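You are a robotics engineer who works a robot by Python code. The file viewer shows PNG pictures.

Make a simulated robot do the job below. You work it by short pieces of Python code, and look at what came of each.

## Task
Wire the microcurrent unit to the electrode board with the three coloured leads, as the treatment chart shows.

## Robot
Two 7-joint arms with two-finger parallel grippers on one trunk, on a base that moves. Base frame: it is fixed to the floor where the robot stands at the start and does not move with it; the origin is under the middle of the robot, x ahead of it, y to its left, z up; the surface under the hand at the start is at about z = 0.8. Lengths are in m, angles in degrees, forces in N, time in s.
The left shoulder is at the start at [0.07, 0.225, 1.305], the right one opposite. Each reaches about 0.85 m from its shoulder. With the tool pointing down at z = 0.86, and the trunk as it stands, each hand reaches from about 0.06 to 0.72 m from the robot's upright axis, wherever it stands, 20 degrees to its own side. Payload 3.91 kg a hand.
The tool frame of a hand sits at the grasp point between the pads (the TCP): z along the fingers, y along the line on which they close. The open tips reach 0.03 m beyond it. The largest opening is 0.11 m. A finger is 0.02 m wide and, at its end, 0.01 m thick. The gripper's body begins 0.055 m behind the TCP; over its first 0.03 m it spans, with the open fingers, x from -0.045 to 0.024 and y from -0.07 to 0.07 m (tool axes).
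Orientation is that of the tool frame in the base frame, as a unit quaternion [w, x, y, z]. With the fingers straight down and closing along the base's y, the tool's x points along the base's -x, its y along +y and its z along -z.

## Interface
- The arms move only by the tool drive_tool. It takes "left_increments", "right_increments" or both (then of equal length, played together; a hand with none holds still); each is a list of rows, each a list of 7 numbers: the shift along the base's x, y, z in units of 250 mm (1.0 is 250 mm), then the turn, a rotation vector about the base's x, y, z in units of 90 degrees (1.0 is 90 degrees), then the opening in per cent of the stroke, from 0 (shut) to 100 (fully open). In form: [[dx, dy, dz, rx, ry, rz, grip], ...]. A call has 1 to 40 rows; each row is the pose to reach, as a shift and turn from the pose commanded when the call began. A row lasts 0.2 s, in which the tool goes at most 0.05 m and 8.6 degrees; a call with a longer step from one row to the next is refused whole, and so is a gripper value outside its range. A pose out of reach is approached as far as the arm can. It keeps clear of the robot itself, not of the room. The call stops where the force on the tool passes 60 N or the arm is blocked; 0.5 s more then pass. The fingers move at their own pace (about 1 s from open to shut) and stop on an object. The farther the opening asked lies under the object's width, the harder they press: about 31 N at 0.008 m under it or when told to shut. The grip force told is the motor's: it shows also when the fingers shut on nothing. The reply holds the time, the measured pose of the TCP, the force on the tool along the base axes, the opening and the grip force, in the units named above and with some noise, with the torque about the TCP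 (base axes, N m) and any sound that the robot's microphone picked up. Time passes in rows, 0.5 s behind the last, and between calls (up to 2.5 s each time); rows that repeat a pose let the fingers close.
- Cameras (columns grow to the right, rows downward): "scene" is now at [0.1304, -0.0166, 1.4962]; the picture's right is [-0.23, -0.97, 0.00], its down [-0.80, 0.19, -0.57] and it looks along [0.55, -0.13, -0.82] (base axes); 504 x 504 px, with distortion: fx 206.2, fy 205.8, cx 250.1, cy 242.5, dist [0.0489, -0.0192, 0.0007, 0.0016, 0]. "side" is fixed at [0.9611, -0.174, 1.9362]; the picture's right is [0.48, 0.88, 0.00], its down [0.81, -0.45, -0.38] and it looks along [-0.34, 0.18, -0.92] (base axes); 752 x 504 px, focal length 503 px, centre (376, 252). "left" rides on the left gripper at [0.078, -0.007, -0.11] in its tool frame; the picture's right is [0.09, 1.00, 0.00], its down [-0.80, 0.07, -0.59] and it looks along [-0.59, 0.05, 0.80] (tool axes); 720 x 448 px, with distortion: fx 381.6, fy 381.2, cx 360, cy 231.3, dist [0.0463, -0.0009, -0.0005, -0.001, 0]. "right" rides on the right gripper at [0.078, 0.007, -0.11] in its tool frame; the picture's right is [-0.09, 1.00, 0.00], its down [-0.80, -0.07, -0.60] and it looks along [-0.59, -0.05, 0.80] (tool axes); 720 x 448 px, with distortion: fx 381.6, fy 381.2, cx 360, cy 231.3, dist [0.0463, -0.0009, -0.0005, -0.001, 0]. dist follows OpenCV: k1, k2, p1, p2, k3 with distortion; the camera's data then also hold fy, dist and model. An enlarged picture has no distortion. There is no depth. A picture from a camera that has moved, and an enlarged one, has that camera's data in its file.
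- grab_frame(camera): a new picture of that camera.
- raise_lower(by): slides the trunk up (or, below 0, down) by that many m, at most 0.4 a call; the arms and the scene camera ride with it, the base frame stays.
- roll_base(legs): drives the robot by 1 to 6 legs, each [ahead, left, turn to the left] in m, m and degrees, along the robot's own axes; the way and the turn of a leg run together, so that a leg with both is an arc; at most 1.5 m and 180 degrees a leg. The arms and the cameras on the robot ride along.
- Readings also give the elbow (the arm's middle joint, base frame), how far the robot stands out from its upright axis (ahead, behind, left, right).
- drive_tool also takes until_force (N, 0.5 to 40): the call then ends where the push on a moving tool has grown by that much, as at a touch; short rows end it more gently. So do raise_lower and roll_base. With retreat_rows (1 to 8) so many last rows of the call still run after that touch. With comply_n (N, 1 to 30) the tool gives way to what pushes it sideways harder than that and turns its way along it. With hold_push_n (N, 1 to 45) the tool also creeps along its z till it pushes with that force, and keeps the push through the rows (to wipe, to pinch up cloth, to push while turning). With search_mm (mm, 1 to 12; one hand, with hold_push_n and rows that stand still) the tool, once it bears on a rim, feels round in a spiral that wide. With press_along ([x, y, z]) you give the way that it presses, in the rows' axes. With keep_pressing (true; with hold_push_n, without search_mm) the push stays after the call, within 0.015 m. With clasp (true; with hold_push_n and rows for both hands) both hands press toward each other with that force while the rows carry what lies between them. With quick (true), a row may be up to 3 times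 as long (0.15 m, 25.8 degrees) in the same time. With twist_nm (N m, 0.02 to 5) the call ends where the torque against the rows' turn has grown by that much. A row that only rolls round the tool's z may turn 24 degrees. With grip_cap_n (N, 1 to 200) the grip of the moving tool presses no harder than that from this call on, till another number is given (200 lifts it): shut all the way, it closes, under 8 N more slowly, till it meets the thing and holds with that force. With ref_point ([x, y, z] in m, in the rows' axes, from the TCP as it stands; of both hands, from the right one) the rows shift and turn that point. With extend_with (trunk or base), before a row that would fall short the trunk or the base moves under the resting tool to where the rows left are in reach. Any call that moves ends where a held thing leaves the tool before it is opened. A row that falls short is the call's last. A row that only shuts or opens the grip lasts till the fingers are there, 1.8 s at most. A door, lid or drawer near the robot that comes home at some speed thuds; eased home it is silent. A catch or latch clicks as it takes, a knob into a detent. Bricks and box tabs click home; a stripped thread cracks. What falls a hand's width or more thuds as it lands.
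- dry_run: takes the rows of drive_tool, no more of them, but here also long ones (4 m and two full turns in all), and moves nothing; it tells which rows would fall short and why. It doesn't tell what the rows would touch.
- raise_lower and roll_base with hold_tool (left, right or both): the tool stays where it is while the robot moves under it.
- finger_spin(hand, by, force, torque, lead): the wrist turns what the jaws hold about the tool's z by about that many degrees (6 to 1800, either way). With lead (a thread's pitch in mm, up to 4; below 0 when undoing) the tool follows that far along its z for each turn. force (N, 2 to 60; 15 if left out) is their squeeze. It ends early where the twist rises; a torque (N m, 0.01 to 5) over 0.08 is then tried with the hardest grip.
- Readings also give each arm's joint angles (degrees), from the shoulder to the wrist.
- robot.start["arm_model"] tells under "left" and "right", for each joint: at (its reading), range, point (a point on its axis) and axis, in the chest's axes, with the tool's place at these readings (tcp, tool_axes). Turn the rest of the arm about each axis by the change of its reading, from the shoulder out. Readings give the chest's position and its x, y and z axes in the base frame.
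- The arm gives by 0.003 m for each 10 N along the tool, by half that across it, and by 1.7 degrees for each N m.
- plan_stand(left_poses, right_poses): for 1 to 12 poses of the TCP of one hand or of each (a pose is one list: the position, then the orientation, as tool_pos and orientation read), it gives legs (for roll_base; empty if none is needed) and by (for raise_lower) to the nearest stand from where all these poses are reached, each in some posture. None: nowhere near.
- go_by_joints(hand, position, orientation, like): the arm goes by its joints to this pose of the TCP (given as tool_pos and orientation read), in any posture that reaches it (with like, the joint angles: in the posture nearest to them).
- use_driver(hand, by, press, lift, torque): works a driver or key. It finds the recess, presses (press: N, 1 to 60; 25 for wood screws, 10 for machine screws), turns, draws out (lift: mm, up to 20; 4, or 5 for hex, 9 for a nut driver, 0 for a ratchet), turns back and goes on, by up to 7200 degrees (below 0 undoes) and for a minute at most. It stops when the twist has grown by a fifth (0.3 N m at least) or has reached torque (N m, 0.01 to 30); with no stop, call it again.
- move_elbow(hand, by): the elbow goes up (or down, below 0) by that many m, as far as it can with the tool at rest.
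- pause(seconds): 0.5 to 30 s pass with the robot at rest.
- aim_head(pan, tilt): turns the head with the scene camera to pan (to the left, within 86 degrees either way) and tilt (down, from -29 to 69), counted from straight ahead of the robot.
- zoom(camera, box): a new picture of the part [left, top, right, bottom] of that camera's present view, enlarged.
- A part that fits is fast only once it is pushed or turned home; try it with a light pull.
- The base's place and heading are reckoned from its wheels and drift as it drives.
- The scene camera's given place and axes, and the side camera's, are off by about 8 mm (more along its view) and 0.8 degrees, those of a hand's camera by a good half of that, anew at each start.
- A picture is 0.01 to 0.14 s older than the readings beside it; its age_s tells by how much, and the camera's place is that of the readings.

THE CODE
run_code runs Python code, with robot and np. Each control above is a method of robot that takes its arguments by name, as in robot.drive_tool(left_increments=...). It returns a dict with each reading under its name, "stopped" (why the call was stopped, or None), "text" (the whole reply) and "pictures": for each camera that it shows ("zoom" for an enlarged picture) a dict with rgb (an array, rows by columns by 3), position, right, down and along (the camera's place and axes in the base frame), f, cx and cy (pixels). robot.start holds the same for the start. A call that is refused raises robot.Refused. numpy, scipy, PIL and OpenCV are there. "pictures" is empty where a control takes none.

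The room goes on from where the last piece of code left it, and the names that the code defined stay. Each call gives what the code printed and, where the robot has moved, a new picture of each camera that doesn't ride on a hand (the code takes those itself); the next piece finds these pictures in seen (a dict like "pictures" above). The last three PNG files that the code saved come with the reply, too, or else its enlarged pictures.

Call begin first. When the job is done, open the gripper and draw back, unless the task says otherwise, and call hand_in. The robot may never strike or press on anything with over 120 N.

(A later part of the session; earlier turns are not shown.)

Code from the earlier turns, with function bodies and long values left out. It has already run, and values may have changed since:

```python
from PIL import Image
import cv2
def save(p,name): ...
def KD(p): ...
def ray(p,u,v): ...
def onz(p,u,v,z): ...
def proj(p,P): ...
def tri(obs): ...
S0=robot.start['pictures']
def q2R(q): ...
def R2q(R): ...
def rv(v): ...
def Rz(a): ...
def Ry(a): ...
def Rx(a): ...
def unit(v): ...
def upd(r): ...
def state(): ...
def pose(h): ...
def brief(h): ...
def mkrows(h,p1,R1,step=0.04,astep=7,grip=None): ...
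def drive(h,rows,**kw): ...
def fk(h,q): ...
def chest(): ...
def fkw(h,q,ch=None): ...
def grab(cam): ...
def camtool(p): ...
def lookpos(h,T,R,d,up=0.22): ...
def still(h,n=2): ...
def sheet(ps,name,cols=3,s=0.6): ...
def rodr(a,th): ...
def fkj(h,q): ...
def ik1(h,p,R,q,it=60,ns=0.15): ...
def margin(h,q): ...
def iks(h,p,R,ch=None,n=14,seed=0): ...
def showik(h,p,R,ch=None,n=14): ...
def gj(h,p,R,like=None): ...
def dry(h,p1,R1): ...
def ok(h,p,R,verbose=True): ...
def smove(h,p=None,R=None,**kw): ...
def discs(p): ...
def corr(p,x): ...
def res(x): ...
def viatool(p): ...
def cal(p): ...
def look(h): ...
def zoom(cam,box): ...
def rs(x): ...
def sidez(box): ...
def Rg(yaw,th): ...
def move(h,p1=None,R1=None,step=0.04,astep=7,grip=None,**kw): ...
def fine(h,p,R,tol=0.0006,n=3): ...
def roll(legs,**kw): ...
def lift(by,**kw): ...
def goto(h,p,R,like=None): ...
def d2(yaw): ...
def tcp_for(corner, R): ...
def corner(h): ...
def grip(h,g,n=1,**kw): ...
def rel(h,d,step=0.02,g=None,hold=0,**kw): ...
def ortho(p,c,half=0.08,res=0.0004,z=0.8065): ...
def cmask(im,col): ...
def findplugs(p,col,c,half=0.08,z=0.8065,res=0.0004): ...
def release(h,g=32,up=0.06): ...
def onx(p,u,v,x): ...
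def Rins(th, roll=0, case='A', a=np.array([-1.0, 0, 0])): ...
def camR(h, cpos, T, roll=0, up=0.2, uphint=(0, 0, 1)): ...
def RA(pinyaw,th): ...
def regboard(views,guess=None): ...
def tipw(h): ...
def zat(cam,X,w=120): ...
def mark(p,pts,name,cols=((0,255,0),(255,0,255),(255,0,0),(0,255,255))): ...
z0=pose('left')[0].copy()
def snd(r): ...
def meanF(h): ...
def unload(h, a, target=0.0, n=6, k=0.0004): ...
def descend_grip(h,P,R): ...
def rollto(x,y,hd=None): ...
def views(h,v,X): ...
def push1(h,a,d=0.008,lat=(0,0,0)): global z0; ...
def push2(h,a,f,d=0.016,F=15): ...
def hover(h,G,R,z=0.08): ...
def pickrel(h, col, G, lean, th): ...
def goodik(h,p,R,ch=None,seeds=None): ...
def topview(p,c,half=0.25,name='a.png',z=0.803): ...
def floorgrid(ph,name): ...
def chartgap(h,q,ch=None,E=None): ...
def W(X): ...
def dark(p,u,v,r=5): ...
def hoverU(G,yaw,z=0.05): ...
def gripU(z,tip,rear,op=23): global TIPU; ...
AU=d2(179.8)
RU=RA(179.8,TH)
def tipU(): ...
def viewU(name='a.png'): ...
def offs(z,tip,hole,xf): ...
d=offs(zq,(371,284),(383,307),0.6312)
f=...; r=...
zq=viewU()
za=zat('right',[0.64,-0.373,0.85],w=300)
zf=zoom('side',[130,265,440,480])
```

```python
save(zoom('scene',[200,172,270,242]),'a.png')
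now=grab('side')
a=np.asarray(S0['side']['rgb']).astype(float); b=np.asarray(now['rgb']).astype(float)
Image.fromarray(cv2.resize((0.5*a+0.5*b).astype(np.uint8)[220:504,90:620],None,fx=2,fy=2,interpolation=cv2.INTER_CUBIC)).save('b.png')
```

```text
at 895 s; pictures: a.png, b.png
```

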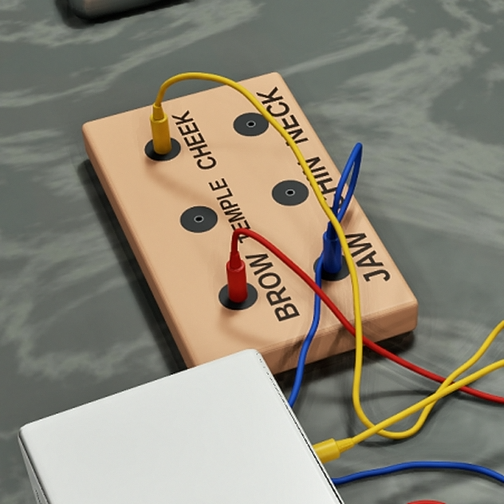

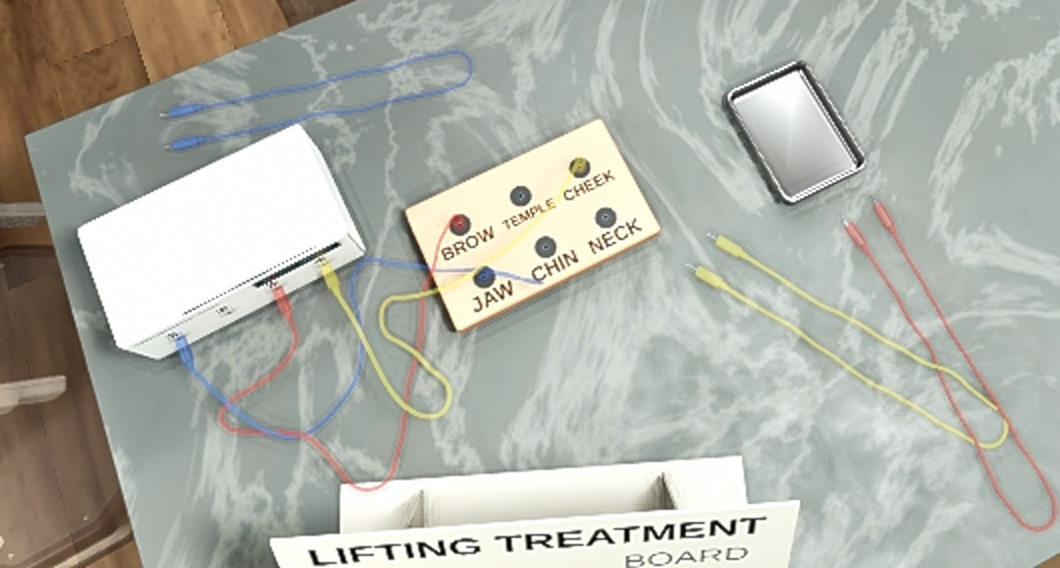

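Request:
hand_in()

```text
Handed in.
```

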